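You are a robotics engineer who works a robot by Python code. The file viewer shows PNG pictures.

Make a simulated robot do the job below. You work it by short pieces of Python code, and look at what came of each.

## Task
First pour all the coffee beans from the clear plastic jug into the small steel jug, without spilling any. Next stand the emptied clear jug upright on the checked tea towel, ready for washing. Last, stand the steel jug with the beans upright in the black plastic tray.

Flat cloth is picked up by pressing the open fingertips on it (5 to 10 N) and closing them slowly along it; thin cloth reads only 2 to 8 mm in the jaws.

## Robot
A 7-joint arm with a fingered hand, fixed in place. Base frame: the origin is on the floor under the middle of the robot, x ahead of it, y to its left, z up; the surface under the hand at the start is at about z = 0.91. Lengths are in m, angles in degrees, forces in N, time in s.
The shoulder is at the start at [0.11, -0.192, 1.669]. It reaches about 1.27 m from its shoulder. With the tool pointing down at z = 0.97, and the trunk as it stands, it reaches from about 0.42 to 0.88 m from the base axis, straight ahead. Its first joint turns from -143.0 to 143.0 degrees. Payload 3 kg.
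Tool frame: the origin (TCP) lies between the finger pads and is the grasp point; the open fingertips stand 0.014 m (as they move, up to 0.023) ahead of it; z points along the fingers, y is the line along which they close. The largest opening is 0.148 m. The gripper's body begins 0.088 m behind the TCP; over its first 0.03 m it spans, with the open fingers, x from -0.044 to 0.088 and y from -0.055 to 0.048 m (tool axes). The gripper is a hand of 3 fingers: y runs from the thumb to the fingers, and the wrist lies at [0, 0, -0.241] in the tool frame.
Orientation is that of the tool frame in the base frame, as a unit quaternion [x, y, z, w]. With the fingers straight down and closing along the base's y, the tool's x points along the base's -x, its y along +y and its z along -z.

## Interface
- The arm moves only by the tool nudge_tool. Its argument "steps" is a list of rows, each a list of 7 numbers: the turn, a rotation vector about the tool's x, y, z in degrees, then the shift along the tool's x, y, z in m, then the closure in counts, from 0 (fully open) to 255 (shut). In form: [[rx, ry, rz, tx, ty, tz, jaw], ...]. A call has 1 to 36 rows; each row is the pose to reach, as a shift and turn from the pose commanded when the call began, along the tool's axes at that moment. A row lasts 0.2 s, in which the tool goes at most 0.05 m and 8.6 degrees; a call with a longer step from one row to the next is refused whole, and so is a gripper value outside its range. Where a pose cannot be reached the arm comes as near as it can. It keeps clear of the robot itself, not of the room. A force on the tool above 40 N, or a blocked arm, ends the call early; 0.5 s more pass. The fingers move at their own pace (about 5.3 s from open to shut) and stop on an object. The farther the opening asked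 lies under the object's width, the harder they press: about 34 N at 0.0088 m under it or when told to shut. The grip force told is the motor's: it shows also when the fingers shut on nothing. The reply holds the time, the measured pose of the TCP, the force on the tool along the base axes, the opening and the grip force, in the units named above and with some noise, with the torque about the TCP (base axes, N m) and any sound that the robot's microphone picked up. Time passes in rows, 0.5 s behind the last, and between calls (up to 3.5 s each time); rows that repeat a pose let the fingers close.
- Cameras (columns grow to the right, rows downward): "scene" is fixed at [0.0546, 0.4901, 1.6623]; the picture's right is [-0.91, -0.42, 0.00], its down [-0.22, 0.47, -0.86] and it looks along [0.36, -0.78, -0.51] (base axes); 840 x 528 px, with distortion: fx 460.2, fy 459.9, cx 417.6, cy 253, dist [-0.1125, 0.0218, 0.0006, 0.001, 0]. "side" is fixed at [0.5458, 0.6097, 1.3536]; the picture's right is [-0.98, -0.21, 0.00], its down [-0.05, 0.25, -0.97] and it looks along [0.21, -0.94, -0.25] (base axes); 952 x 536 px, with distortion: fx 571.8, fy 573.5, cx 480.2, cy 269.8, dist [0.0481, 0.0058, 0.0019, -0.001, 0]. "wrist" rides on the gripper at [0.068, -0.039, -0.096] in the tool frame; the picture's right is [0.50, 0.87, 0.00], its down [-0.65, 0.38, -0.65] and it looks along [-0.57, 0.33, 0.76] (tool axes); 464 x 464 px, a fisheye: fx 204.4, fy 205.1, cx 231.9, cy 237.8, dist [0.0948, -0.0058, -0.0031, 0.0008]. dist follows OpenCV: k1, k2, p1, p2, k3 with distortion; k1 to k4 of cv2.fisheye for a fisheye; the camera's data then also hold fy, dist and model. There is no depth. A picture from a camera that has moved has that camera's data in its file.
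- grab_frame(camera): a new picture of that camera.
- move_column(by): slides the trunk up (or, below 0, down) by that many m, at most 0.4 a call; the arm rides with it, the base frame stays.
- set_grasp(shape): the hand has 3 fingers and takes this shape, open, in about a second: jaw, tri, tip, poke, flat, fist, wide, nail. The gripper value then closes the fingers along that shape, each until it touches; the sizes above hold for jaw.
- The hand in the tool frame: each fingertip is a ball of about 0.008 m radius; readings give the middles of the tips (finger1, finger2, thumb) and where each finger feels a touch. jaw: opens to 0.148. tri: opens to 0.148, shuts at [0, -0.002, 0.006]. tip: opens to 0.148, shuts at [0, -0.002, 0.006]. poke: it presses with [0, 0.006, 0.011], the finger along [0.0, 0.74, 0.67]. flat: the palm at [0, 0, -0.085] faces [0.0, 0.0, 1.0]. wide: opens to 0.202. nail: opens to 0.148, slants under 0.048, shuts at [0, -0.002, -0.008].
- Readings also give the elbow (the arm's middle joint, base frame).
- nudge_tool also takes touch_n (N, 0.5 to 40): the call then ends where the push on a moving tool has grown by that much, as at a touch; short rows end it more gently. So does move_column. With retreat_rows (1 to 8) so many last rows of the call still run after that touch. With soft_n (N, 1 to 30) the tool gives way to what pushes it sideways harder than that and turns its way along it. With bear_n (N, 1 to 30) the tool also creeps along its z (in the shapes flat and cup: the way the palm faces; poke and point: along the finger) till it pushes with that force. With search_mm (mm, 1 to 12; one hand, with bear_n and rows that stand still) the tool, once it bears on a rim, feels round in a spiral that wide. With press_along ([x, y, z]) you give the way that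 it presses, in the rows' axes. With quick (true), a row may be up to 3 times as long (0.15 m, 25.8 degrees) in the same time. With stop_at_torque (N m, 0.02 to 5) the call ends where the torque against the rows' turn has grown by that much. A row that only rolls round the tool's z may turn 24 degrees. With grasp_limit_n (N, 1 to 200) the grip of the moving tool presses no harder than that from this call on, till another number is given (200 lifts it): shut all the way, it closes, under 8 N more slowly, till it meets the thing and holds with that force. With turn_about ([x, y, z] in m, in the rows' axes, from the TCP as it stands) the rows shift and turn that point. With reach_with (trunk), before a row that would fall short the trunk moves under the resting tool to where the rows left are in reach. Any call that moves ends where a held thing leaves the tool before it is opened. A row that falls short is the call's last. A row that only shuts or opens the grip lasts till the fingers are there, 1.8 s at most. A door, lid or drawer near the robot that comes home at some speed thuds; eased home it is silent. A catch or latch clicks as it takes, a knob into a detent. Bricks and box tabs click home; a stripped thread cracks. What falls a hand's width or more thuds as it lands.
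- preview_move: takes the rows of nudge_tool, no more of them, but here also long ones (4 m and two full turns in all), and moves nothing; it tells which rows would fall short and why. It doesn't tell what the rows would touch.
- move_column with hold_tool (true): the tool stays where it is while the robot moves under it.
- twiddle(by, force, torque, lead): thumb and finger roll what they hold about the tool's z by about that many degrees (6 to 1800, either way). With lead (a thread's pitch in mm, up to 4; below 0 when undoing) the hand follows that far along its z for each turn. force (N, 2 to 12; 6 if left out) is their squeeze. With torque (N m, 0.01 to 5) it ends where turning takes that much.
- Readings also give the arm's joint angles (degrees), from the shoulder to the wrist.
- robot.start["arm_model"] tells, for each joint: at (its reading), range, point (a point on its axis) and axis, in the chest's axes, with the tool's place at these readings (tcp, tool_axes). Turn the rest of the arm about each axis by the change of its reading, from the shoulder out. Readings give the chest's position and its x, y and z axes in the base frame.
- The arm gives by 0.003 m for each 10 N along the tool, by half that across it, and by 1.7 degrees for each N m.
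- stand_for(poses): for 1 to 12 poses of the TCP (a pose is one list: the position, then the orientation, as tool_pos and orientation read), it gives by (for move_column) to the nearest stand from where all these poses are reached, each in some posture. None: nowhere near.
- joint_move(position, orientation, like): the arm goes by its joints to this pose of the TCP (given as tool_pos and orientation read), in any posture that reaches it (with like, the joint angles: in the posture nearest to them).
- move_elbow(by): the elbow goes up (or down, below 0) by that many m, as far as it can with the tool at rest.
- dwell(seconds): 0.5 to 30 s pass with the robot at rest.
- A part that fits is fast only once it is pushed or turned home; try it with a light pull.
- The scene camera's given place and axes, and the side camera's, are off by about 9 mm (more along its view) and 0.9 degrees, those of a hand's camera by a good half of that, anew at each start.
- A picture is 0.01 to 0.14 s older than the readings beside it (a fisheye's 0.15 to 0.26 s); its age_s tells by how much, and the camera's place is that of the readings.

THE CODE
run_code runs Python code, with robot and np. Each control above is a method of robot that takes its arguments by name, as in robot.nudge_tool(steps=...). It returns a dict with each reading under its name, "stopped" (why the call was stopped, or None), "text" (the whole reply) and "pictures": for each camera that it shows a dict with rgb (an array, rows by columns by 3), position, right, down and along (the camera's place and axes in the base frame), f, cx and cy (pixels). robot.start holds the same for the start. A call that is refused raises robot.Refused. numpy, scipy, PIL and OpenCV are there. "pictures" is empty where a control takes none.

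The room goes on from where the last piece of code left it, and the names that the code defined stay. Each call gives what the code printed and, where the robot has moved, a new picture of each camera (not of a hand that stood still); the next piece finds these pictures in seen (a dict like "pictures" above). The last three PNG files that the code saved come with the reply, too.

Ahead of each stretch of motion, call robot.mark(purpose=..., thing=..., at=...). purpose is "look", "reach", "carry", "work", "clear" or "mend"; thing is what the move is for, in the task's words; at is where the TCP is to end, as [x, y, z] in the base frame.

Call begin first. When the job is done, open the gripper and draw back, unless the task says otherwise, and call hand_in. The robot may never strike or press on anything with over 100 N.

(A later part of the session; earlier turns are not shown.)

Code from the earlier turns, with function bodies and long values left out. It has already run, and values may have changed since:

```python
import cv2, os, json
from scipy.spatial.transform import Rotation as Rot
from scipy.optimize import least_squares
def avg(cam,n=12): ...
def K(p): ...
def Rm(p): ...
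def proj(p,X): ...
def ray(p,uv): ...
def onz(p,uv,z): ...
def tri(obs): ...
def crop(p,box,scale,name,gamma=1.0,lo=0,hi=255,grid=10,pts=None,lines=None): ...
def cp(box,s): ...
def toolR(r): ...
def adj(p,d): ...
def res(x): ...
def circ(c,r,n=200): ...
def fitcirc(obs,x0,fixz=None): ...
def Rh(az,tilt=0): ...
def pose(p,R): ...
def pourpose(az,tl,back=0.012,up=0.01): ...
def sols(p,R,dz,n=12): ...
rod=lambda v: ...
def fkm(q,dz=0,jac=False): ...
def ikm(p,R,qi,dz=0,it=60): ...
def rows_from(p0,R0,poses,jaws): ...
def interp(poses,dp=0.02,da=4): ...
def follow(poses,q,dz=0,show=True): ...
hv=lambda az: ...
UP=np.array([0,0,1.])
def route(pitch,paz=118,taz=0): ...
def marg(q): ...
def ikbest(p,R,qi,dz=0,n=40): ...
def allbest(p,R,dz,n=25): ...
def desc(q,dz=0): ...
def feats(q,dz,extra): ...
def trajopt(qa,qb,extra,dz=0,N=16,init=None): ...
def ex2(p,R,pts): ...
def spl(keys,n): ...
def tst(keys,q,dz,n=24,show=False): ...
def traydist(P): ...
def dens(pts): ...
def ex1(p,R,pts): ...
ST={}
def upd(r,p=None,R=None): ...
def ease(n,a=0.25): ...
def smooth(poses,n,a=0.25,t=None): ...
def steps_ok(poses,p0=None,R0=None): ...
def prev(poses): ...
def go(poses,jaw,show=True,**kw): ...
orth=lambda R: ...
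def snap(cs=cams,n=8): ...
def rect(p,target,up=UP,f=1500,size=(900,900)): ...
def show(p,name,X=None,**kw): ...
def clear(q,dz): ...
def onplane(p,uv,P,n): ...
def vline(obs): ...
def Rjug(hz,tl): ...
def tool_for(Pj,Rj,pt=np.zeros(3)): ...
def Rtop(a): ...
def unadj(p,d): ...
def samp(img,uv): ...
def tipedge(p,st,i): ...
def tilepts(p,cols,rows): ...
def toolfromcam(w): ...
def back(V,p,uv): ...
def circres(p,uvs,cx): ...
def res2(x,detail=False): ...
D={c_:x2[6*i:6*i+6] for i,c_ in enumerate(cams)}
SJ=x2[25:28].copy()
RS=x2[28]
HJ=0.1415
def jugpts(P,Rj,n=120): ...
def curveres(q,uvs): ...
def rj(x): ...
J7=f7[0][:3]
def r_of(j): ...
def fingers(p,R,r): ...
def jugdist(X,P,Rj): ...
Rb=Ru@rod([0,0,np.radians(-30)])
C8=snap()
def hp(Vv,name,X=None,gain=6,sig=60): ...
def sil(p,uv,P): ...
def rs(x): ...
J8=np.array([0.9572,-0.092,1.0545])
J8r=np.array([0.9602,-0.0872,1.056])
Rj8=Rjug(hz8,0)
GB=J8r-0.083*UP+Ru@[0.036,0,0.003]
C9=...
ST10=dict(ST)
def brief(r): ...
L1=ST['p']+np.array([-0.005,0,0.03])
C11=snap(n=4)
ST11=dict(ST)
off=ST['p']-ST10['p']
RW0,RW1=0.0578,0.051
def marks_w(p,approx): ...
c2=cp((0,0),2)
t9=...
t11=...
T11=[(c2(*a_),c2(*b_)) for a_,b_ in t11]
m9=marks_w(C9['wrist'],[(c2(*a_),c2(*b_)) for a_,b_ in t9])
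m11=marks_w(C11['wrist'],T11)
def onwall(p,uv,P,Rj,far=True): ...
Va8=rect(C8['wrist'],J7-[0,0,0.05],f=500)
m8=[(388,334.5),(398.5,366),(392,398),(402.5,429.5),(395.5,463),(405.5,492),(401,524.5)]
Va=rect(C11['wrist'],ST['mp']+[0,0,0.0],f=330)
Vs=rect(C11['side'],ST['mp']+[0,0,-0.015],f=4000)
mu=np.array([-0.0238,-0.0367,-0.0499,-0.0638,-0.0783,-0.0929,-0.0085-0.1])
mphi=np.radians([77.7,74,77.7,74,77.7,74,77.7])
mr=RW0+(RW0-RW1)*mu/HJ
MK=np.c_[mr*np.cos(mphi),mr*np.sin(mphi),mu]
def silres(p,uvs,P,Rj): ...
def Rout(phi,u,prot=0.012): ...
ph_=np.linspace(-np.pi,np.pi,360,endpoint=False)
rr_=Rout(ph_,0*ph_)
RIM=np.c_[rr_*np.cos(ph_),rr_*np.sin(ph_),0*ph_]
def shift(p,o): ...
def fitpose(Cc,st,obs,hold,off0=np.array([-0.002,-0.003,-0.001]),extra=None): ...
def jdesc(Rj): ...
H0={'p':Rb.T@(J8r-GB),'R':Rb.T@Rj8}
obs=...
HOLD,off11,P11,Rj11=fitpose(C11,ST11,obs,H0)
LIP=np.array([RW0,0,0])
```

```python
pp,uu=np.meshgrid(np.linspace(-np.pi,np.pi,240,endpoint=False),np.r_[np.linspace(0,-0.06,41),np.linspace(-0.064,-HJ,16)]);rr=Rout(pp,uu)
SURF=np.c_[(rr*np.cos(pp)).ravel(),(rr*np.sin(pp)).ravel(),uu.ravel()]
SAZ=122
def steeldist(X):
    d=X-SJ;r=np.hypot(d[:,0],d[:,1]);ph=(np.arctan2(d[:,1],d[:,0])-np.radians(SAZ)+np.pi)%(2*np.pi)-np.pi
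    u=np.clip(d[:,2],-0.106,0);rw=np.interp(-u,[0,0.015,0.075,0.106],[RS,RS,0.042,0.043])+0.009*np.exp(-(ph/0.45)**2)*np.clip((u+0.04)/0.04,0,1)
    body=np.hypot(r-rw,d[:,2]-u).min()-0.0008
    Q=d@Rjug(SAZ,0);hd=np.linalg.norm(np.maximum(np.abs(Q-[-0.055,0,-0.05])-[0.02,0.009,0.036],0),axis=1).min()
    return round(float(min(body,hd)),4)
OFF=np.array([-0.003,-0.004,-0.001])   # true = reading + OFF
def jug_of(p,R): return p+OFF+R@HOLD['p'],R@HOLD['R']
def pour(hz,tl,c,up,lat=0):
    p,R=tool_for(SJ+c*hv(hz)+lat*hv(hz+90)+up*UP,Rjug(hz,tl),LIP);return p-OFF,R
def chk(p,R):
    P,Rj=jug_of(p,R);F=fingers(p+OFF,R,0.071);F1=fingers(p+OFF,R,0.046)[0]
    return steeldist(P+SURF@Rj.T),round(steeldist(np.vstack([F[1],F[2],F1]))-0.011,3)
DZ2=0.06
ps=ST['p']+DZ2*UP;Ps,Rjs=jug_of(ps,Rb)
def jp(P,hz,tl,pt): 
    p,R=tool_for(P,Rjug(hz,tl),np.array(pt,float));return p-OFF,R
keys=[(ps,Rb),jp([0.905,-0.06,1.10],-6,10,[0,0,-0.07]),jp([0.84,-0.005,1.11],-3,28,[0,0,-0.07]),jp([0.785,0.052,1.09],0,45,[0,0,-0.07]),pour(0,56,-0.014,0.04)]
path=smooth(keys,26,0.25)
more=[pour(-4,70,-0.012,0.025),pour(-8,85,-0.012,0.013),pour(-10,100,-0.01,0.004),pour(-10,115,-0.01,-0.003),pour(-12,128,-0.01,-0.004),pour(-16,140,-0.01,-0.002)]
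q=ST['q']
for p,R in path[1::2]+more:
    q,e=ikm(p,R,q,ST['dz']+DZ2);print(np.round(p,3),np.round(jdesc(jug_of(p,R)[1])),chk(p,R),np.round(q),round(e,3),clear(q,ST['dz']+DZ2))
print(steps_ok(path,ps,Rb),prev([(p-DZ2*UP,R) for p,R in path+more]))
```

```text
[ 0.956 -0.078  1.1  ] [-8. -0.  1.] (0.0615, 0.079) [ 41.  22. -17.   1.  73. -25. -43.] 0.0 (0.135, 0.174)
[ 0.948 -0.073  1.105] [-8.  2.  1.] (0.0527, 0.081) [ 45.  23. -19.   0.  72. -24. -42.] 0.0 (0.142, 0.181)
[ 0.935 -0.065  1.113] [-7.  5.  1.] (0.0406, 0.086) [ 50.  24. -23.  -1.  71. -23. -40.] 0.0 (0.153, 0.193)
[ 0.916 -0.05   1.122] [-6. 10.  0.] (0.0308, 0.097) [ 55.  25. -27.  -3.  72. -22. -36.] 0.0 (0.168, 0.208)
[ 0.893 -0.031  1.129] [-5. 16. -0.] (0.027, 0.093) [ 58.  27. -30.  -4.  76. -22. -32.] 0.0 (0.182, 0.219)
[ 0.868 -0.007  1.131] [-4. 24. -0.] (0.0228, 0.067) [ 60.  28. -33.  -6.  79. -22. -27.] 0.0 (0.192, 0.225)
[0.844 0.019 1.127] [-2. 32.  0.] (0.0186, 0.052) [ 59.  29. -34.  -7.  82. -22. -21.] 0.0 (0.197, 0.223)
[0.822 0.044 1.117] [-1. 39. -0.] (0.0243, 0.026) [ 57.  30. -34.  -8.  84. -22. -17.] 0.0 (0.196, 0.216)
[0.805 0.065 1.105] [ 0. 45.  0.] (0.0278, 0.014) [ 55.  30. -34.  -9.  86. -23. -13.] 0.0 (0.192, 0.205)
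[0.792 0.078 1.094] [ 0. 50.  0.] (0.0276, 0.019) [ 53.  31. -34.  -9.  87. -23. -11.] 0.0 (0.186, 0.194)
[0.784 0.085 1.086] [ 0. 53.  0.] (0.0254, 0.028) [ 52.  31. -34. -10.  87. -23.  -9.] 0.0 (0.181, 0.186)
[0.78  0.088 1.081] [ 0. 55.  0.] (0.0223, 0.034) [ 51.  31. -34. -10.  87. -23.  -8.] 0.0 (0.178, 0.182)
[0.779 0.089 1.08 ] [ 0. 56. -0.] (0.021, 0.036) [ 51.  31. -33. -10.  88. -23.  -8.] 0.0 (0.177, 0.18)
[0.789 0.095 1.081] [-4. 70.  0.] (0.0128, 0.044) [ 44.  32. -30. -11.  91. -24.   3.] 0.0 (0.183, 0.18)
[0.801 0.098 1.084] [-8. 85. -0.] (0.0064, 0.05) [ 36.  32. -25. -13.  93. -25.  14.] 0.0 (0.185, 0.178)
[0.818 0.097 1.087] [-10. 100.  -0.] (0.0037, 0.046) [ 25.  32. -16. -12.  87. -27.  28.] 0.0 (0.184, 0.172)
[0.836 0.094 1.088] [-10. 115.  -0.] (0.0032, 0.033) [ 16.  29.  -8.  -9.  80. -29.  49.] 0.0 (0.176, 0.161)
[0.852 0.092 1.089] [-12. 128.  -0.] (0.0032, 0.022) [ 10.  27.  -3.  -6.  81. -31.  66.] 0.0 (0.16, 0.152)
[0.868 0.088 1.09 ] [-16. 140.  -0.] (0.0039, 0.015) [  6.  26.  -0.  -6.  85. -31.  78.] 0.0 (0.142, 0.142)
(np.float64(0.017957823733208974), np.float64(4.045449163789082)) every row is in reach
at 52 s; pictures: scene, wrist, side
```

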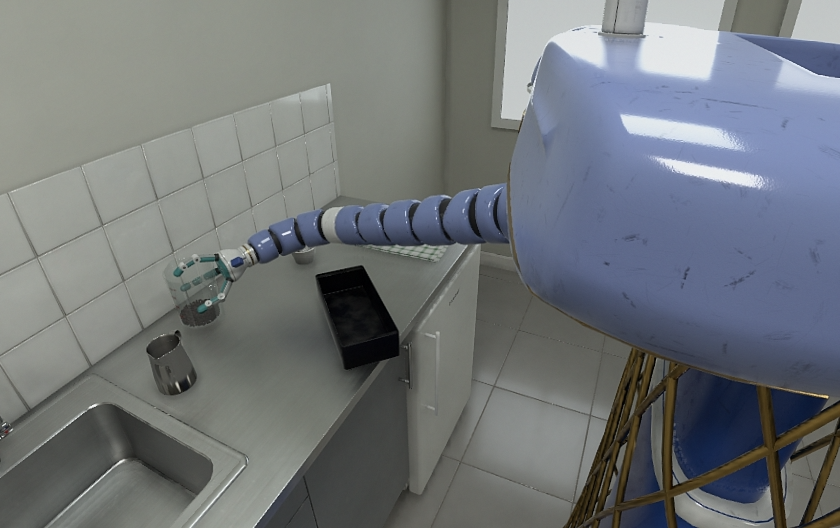

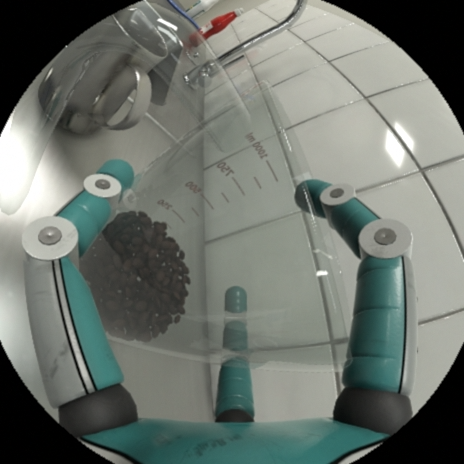

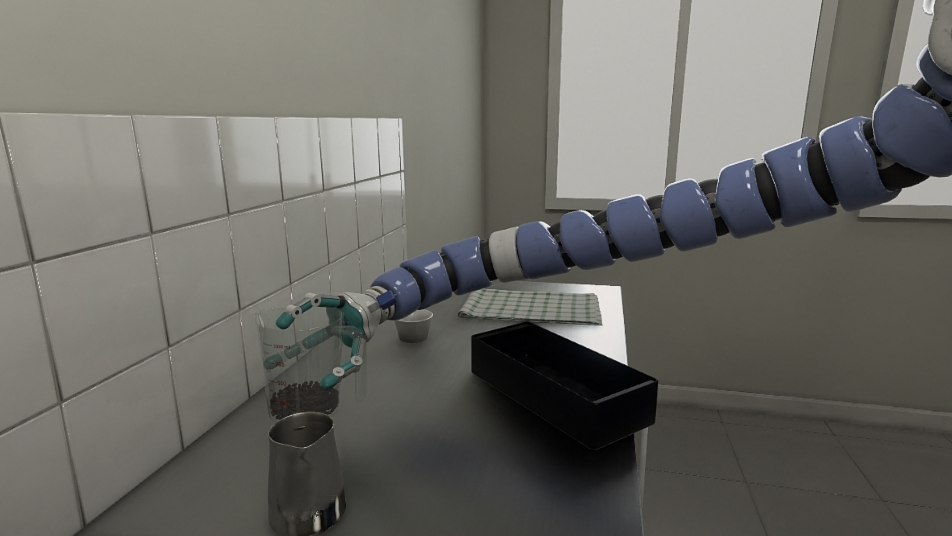

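```python
end=pour(0,56,-0.014,0.04)
robot.mark(purpose='carry',thing='clear plastic jug',at=[float(v) for v in end[0]])
pc=ST['p']+DZ2*UP
r=robot.move_column(by=DZ2);upd(r,pc,Rb);brief(r)
keys=[(ST['p'],ST['R']),jp([0.905,-0.06,1.105],-6,10,[0,0,-0.07]),jp([0.838,-0.007,1.12],-3,28,[0,0,-0.07]),jp([0.782,0.05,1.098],0,45,[0,0,-0.07]),end]
path=smooth(keys,28,0.25);t=prev(path);print(t,np.min([chk(*k) for k in path],0))
if 'every row' in t and r['stopped'] is None:
    go(path,255)
def look(n=4,f=450):
    Cc=snap(n=n);P,Rj=jug_of(ST['p'],ST['R'])
    X=np.vstack([P+RIM[::4]@Rj.T,circ(SJ,RS,40)])
    Vw=rect(shift(Cc['wrist'],OFF),SJ-0.02*hv(-10)+0.01*UP,up=hv(80),f=f*2);Vw['position']=Vw['position']-OFF
    Vs=rect(Cc['side'],SJ-0.04*hv(-10)+0.03*UP,f=2300);Vc=rect(Cc['scene'],SJ-0.04*hv(-10)+0.03*UP,f=3800)
    show(shift(Vw,OFF),'a.png',X,lo=10,hi=190);show(Vs,'b.png',X,lo=10,hi=170);show(Vc,'c.png',X,lo=20,hi=190)
    return Cc,Vw,Vs,Vc
C12,Vw,Vs,Vc=look();ST12=dict(ST)
```

```text
53.9 0.1029 26.0 None [0.01, 0.01, 0.0] [[0.0371, 0.0263, 0.0097], [-0.0601, 0.0376, 0.0063], [-0.0005, -0.0685, 0.0067]] [[0.0315, 0.0176, -0.0754], [-0.0577, 0.0335, 0.0042], [-0.0018, -0.063, -0.0171]]
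every row is in reach [0.021 0.021]
time_s: 60.2
tool_pos: [0.7771, 0.0877, 1.0799]
orientation: [0.688, 0.417, 0.306, -0.509]
ft_force: [0.0, 0.7, -1.7]
torque: [0.01, -0.1, -0.01]
gripper_width: 0.103
grasp_force: 26.2
shape: jaw
fingertips: [[0.0371, 0.0263, 0.0097], [-0.0601, 0.0376, 0.0063], [-0.0005, -0.068, 0.0069]]
touch: [[0.0309, 0.0181, -0.0753], [-0.0576, 0.0346, 0.0041], [-0.002, -0.0626, -0.0169]]
joint angles: [52.0, 31.1, -34.8, -9.9, 88.9, -22.7, -7.3]
elbow: [0.592, -0.2816, 1.3313]
joints allow a turn about the tool's z of: [190.0, -200.0]
trunk travel left (down, up): [-0.706, 0.184]
chest position: [0.0037, -0.0028, 1.5004]
chest axes: [[1.0, 0.0, -0.0022], [0.0, 1.0, 0.0016], [0.0022, -0.0016, 1.0]]
at 60 s; pictures: scene, wrist, side, a.png, b.png, c.png
```

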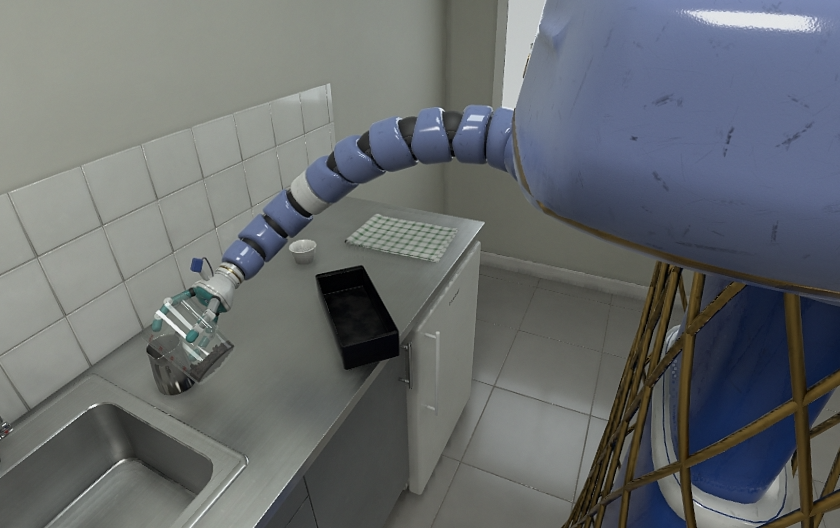

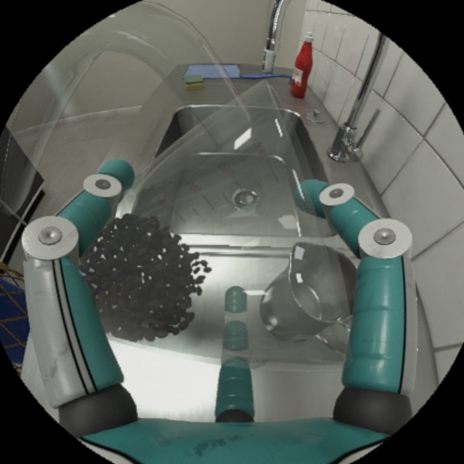

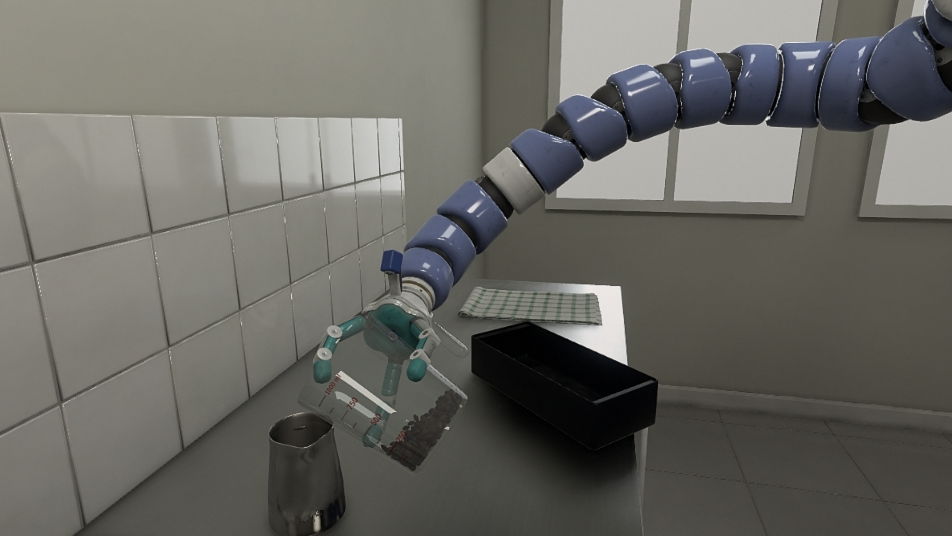

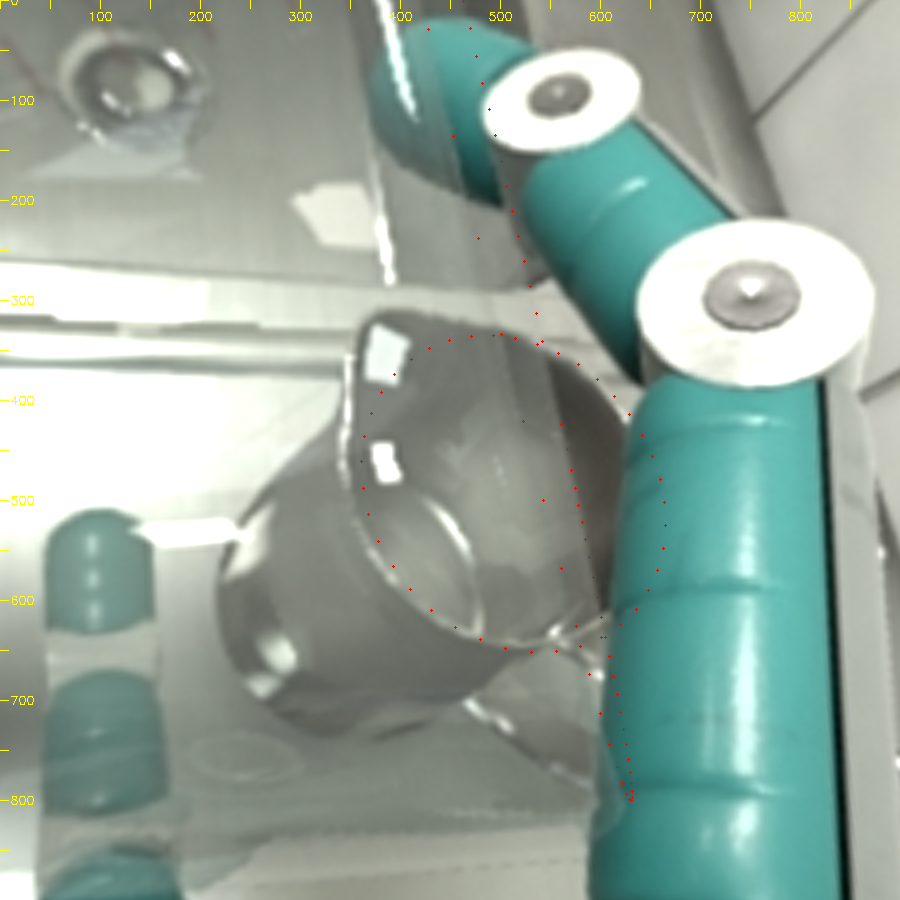

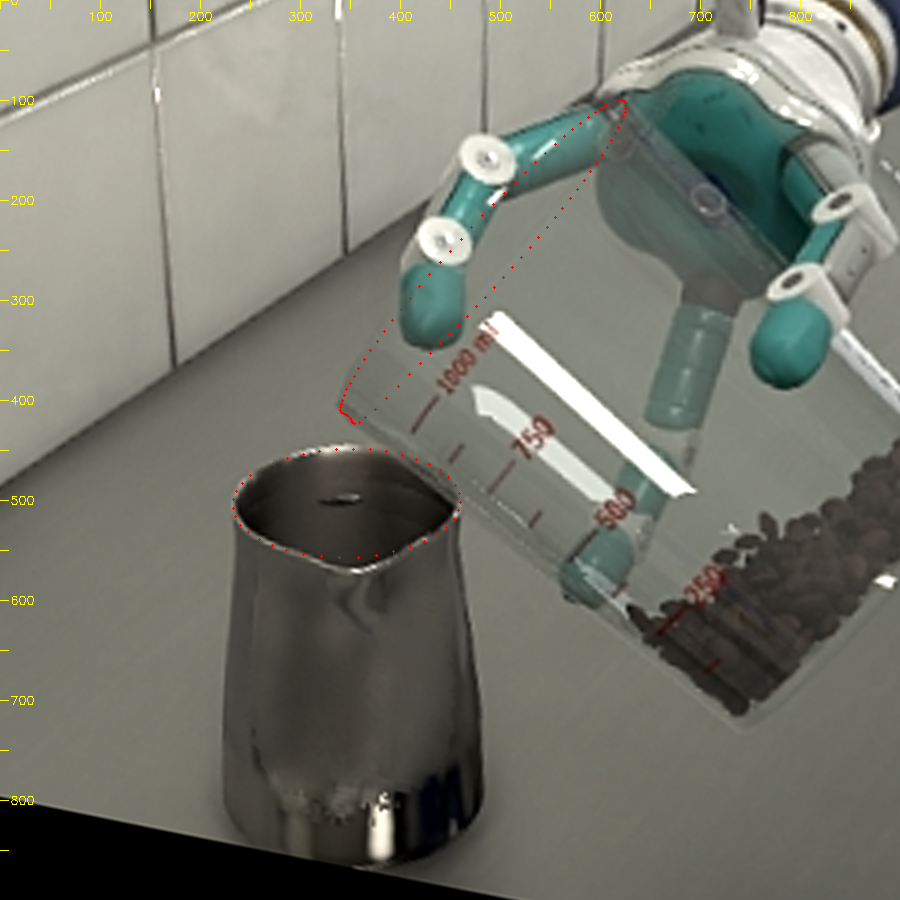

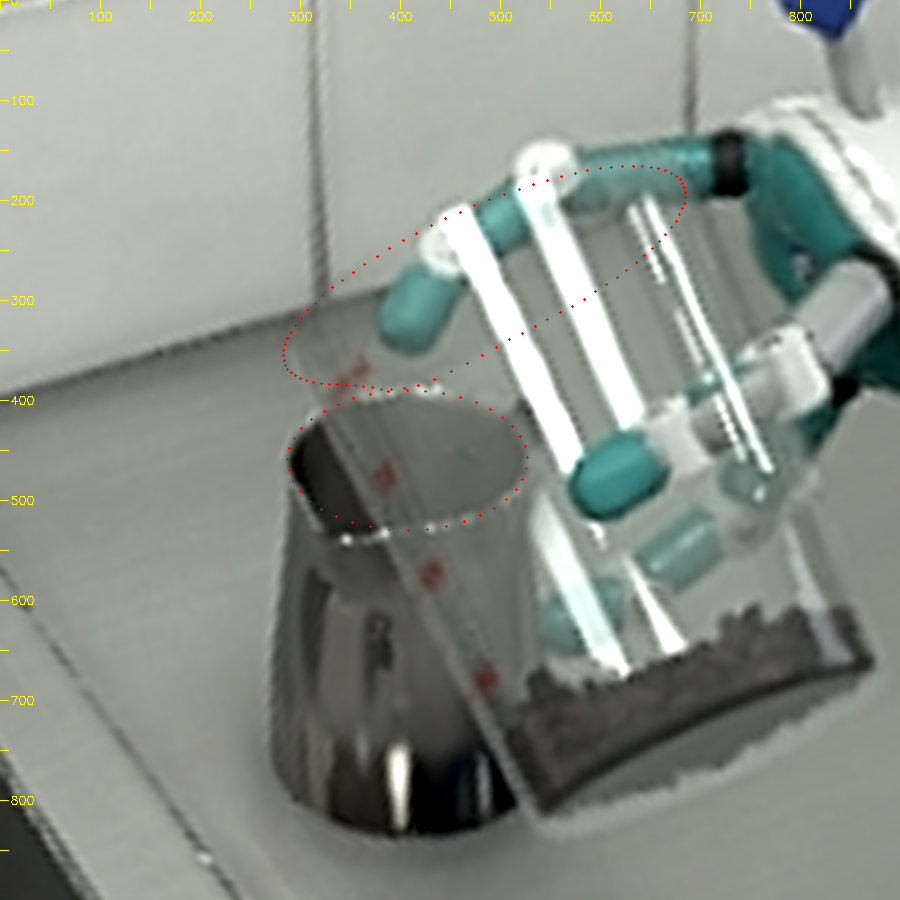

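```python
Vw2=rect(C12['wrist'],SJ-0.035*hv(0)+0.05*UP+0.015*hv(90),up=hv(80),f=480);hp(Vw2,'a.png',gain=5,sig=25)
Vs2=rect(C12['side'],SJ-0.065*hv(-10)+0.045*UP,f=2700);hp(Vs2,'b.png',gain=6,sig=25)
Vc2=rect(C12['scene'],SJ-0.065*hv(-10)+0.045*UP,f=4000);hp(Vc2,'c.png',gain=6,sig=25)
print(marks_w(C12['wrist'],T11)-m11)
```

```text
[[0.6934 0.5599]
 [1.2813 1.9352]
 [4.0855 5.9653]
 [1.676  1.5311]
 [1.3143 1.1581]
 [0.8584 0.6421]
 [2.16   1.9005]]
at 60 s; pictures: a.png, b.png, c.png
```

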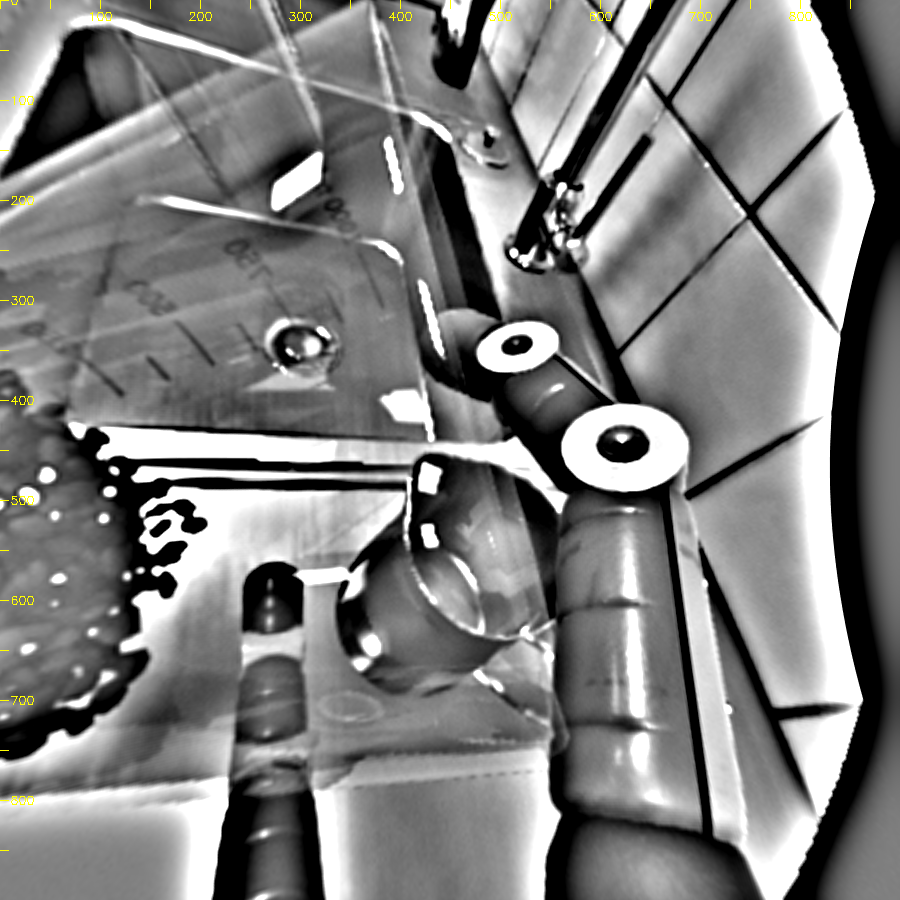

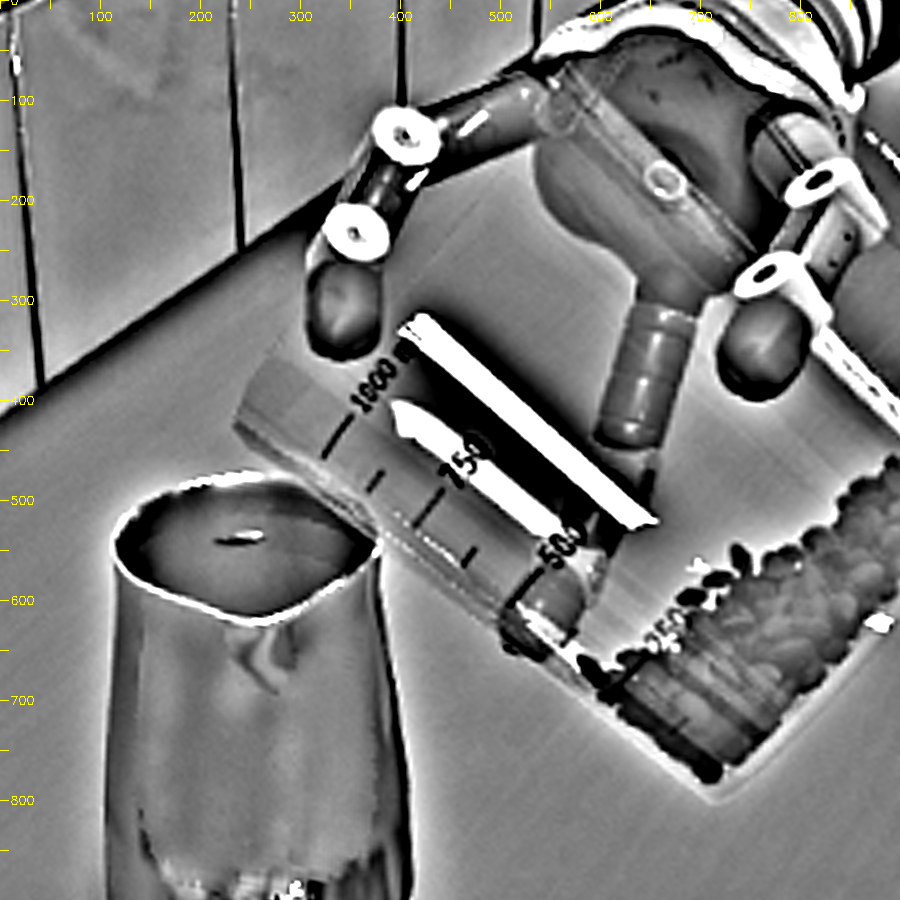

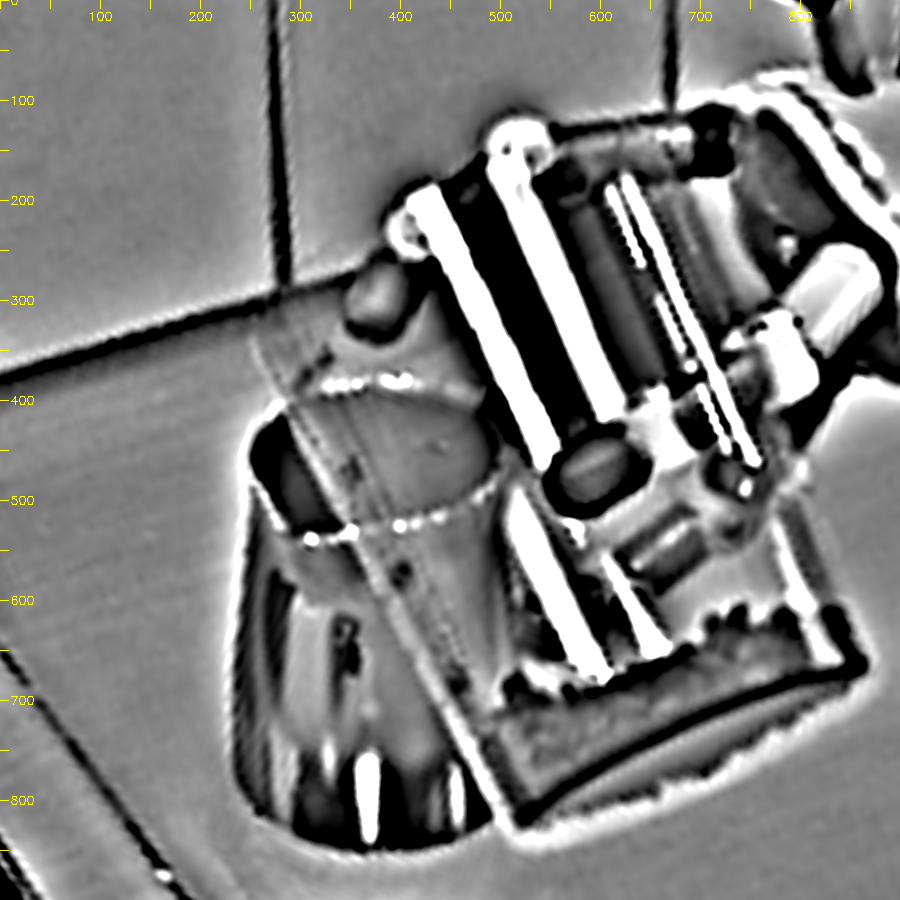

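```python
obs=[('mark',Vw2,1,{2:(275,302),3:(245,336),4:(196,343),5:(158,368),6:(105,378)}),
('rim',Vw2,1,[(372,3),(392,165),(431,320)]),
('rim',Vw,1,[(520,335),(545,400),(570,500),(590,590)]),
('sil',Vw2,1,[(300,28),(100,124),(10,172),(50,808),(180,799)]),
('srim',Vw,1,[(345,470),(365,535),(400,590),(450,628),(510,647),(560,642),(600,618),(560,353),(600,386),(620,416)]),
('sil',Vs2,0,[(420,560),(480,609),(580,694),(680,780),(640,125),(720,208)]),
('rim',Vs2,0,[(235,424),(246,388),(270,360),(417,179)]),
('mark',Vs2,0,{0:(337,437),1:(375,481),2:(428,507),3:(469,557),4:(523,588)}),
('tip',Vs2,0,{0:(345,321),1:(538,622),2:(760,359)}),
('sil',Vc2,0,[(255,360),(325,510),(400,648),(485,800)]),
('tip',Vc,0,{0:(408,323),2:(601,488)})]
HOLD12,off12,P12,Rj12=fitpose(C12,ST12,obs,HOLD)
def lipinfo(P,Rj):
    hz,tl,ro=jdesc(Rj);L=P+Rj@LIP-SJ;print('hz %.1f tilt %.1f roll %.1f  c %.4f lat %.4f up %.4f'%(hz,tl,ro,L@hv(hz),L@hv(hz+90),L[2]),'clear',steeldist(P+SURF@Rj.T))
lipinfo(P12,Rj12);lipinfo(*jug_of(ST['p'],ST['R']))
tp,tR=toolfromcam(unadj(C12['wrist'],D['wrist']));print(tp,ST['p'],ST['mp'],np.degrees(Rot.from_matrix(tR@ST['R'].T).as_rotvec()))
X=np.vstack([P12+RIM[::3]@Rj12.T,P12+SURF[120::240]@Rj12.T,circ(SJ,RS,40)])
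show(shift(Vw,off12),'a.png',X,lo=10,hi=190);hp(Vs2,'b.png',X,gain=6,sig=25)
```

```text
(0, 'mark') [ 2.5  3.4  0.4  1.  -0.6  0.5 -0.3  0.4 -1.  -0.5]
(1, 'rim') [-0.4 -0.6 -0.5]
(2, 'rim') [ 2.2  0.8  0.1 -0.4]
(3, 'sil') [-0.2 -0.2 -0.8  1.1  2. ]
(4, 'srim') [ 0.3  0.7  0.3  0.1 -0.1 -0.1  0.3 -0.7 -0.7 -0.3]
(5, 'sil') [-2.4 -2.5 -1.7 -0.7  0.5 -0.8]
(6, 'rim') [ 1.7  0.1 -2.1 -2.2]
(7, 'mark') [ 1.  -0.6  1.3 -0.3  0.6  1.1  1.   0.3  1.8  1.5]
(8, 'tip') [ 0.4  0.3 -0.9 -0.8 -0.3 -0. ]
(9, 'sil') [ 1.7  2.9  0.7 -2.5]
(10, 'tip') [-0.1  0.  -1.  -0.4]
prior [ 0.  -0.1 -0.1  0.  -0.  -0.2  0.7 -0.8  0.4]
hold [ 0.04    0.0212 -0.0164] [ 0.2291 -0.0421 -1.1315] off [ 0.0001 -0.0055  0.0002]
hz -1.0 tilt 56.0 roll -0.9  c -0.0127 lat -0.0040 up 0.0422 clear 0.0227
hz 0.0 tilt 56.0 roll -0.0  c -0.0140 lat -0.0000 up 0.0400 clear 0.021
[0.7779 0.0889 1.0798] [0.779  0.0893 1.0795] [0.7771 0.0877 1.0799] [-0.1328  0.0146 -0.17  ]
at 60 s; pictures: a.png, b.png
```

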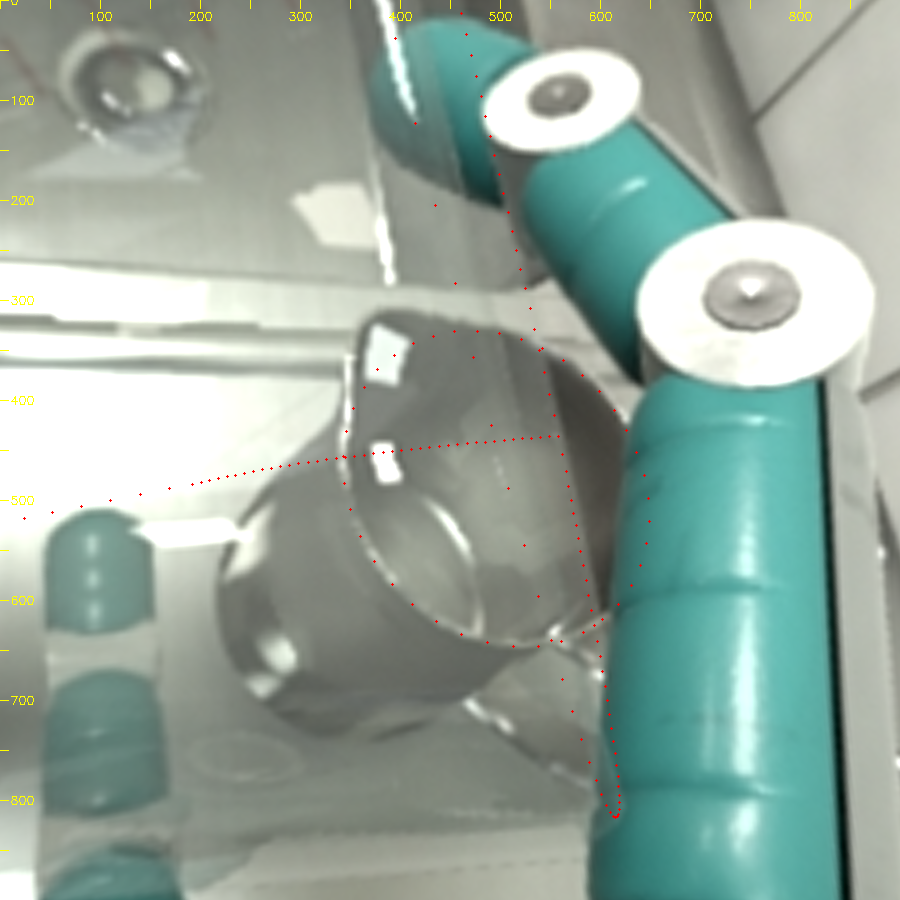

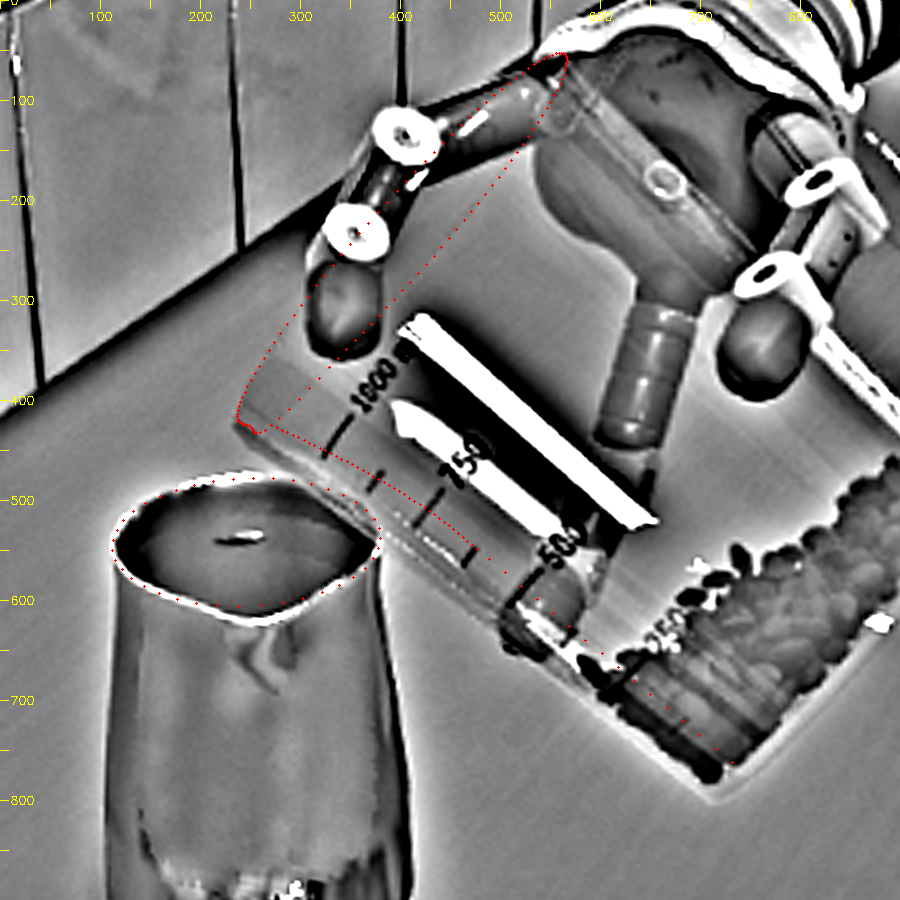

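```python
HOLD={'p':0.7*HOLD12['p']+0.3*HOLD['p'],'R':orth(0.7*HOLD12['R']+0.3*HOLD['R'])};OFF=np.array([-0.001,-0.006,0.0005])
keys=[(ST['p'],ST['R']),pour(-4,70,-0.012,0.025),pour(-8,84,-0.011,0.013)]
path=smooth(keys,36,0.12);t=prev(path);print(t,np.min([chk(*k) for k in path],0))
robot.mark(purpose='work',thing='coffee beans',at=[float(v) for v in pour(-12,128,-0.01,-0.003)[0]])
if 'every row' in t: go(path,255)
C13,Vw,Vs,Vc=look();ST13=dict(ST)
```

```text
every row is in reach [0.0062 0.034 ]
time_s: 68.1
tool_pos: [0.7991, 0.0987, 1.0828]
orientation: [0.754, 0.228, 0.175, -0.591]
ft_force: [0.7, -1.6, 2.4]
torque: [-0.1, -0.18, -0.03]
gripper_width: 0.1051
grasp_force: 26.3
shape: jaw
fingertips: [[0.0367, 0.0247, 0.0083], [-0.0601, 0.0376, 0.0063], [-0.0002, -0.0692, 0.0064]]
touch: [[0.0305, 0.0178, -0.0758], [-0.0567, 0.0339, 0.0043], [-0.0019, -0.0633, -0.0173]]
joint angles: [41.0, 31.6, -28.2, -11.4, 92.4, -24.1, 15.7]
elbow: [0.6255, -0.2616, 1.3292]
joints allow a turn about the tool's z of: [170.0, -240.0]
trunk travel left (down, up): [-0.702, 0.188]
chest position: [0.0033, -0.0029, 1.5001]
chest axes: [[1.0, 0.0, -0.0019], [0.0, 1.0, 0.0016], [0.0019, -0.0016, 1.0]]
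at 68 s; pictures: scene, wrist, side, a.png, b.png, c.png
```

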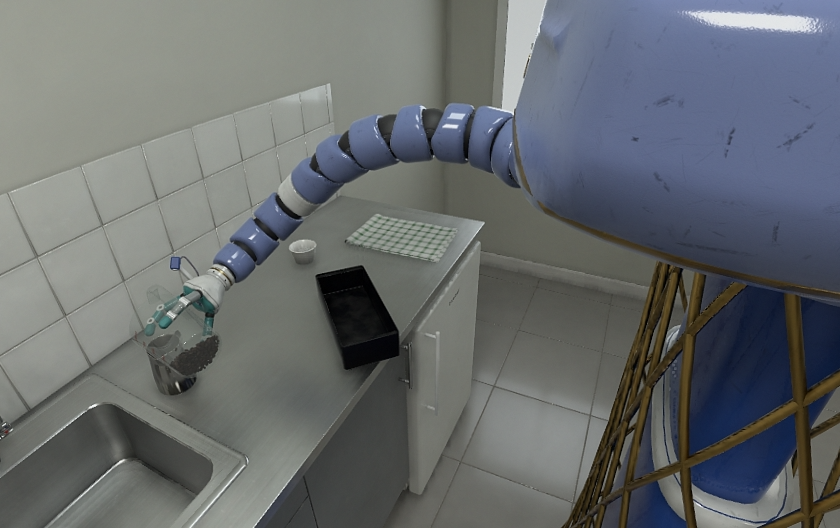

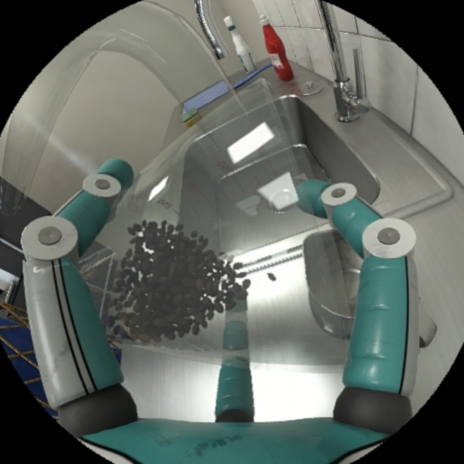

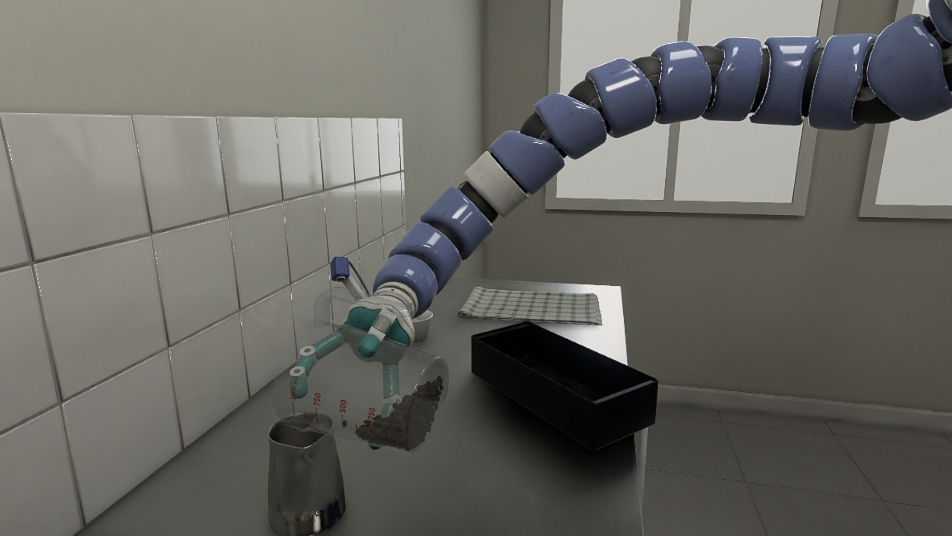

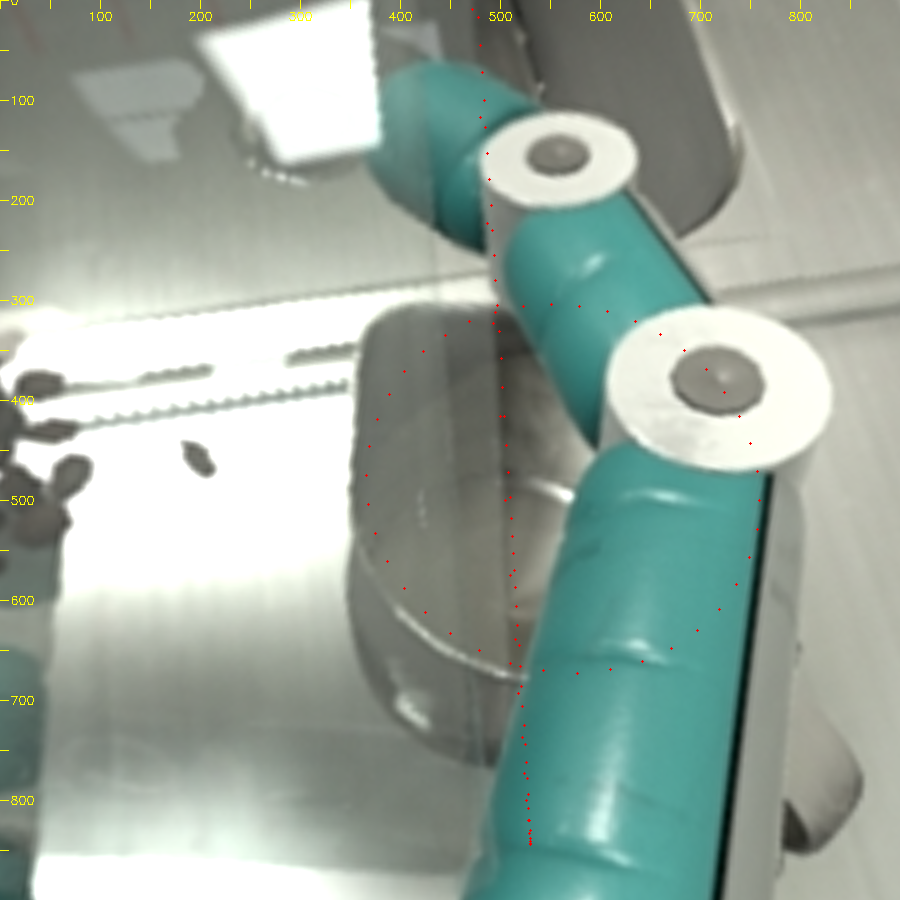

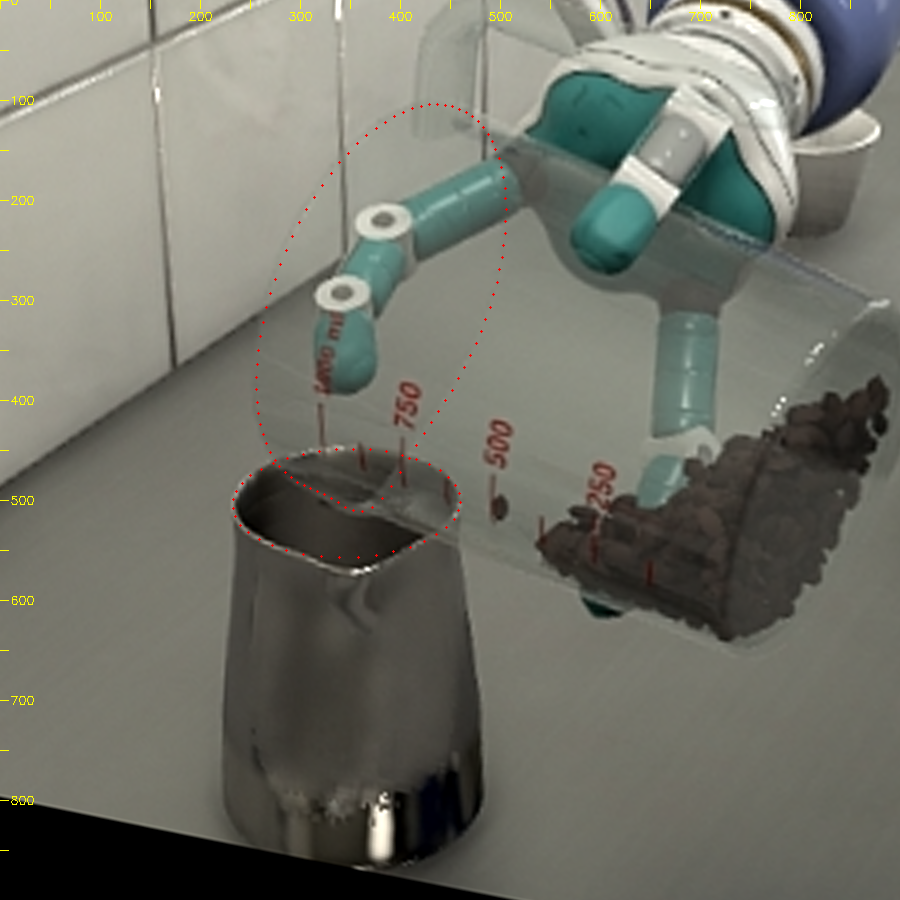

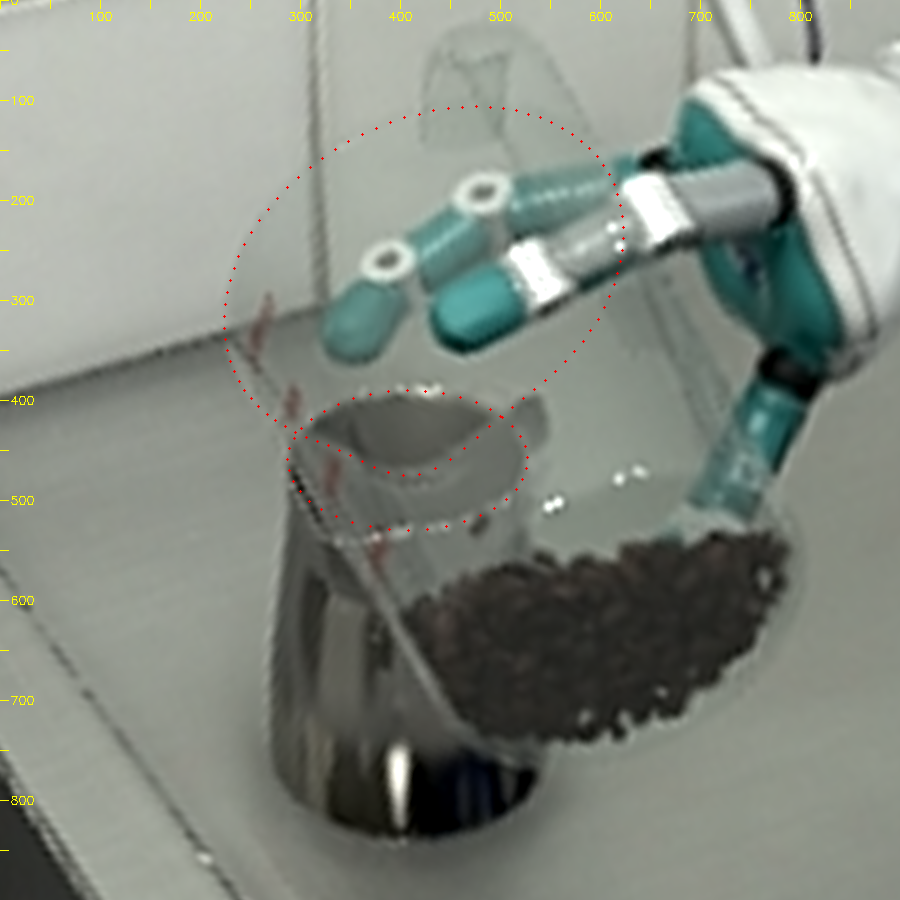

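```python
Vw2=rect(C13['wrist'],SJ-0.035*hv(-8)+0.03*UP+0.015*hv(82),up=hv(80),f=480);hp(Vw2,'a.png',gain=5,sig=25)
Vs2=rect(C13['side'],SJ-0.03*hv(-10)+0.03*UP,f=3600);hp(Vs2,'b.png',gain=6,sig=25)
Vc2=rect(C13['scene'],SJ-0.03*hv(-10)+0.04*UP,f=5000);hp(Vc2,'c.png',gain=6,sig=25)
for nm,X in [('tips',ST12['r']['fingertips']),('touch',ST12['r']['touch'])]:
    Q=(np.array(X)-HOLD12['p'])@HOLD12['R'];print(nm,np.hypot(Q[:,0],Q[:,1]),np.degrees(np.arctan2(Q[:,1],Q[:,0])),Q[:,2],RW0+(RW0-RW1)*Q[:,2]/HJ)
print(ST['p'],toolfromcam(unadj(C13['wrist'],D['wrist']))[0])
```

```text
tips [0.0264 0.064  0.0586] [ 64.4474  -5.0042 158.1178] [-0.0046 -0.0819 -0.0819] [0.0576 0.0539 0.0539]
touch [0.0596 0.0599 0.0543] [-101.1244   -6.4445 -177.9041] [ 0.0009 -0.0809 -0.0765] [0.0578 0.0539 0.0541]
[0.7993 0.1004 1.0813] [0.7966 0.0994 1.0819]
at 68 s; pictures: a.png, b.png, c.png
```

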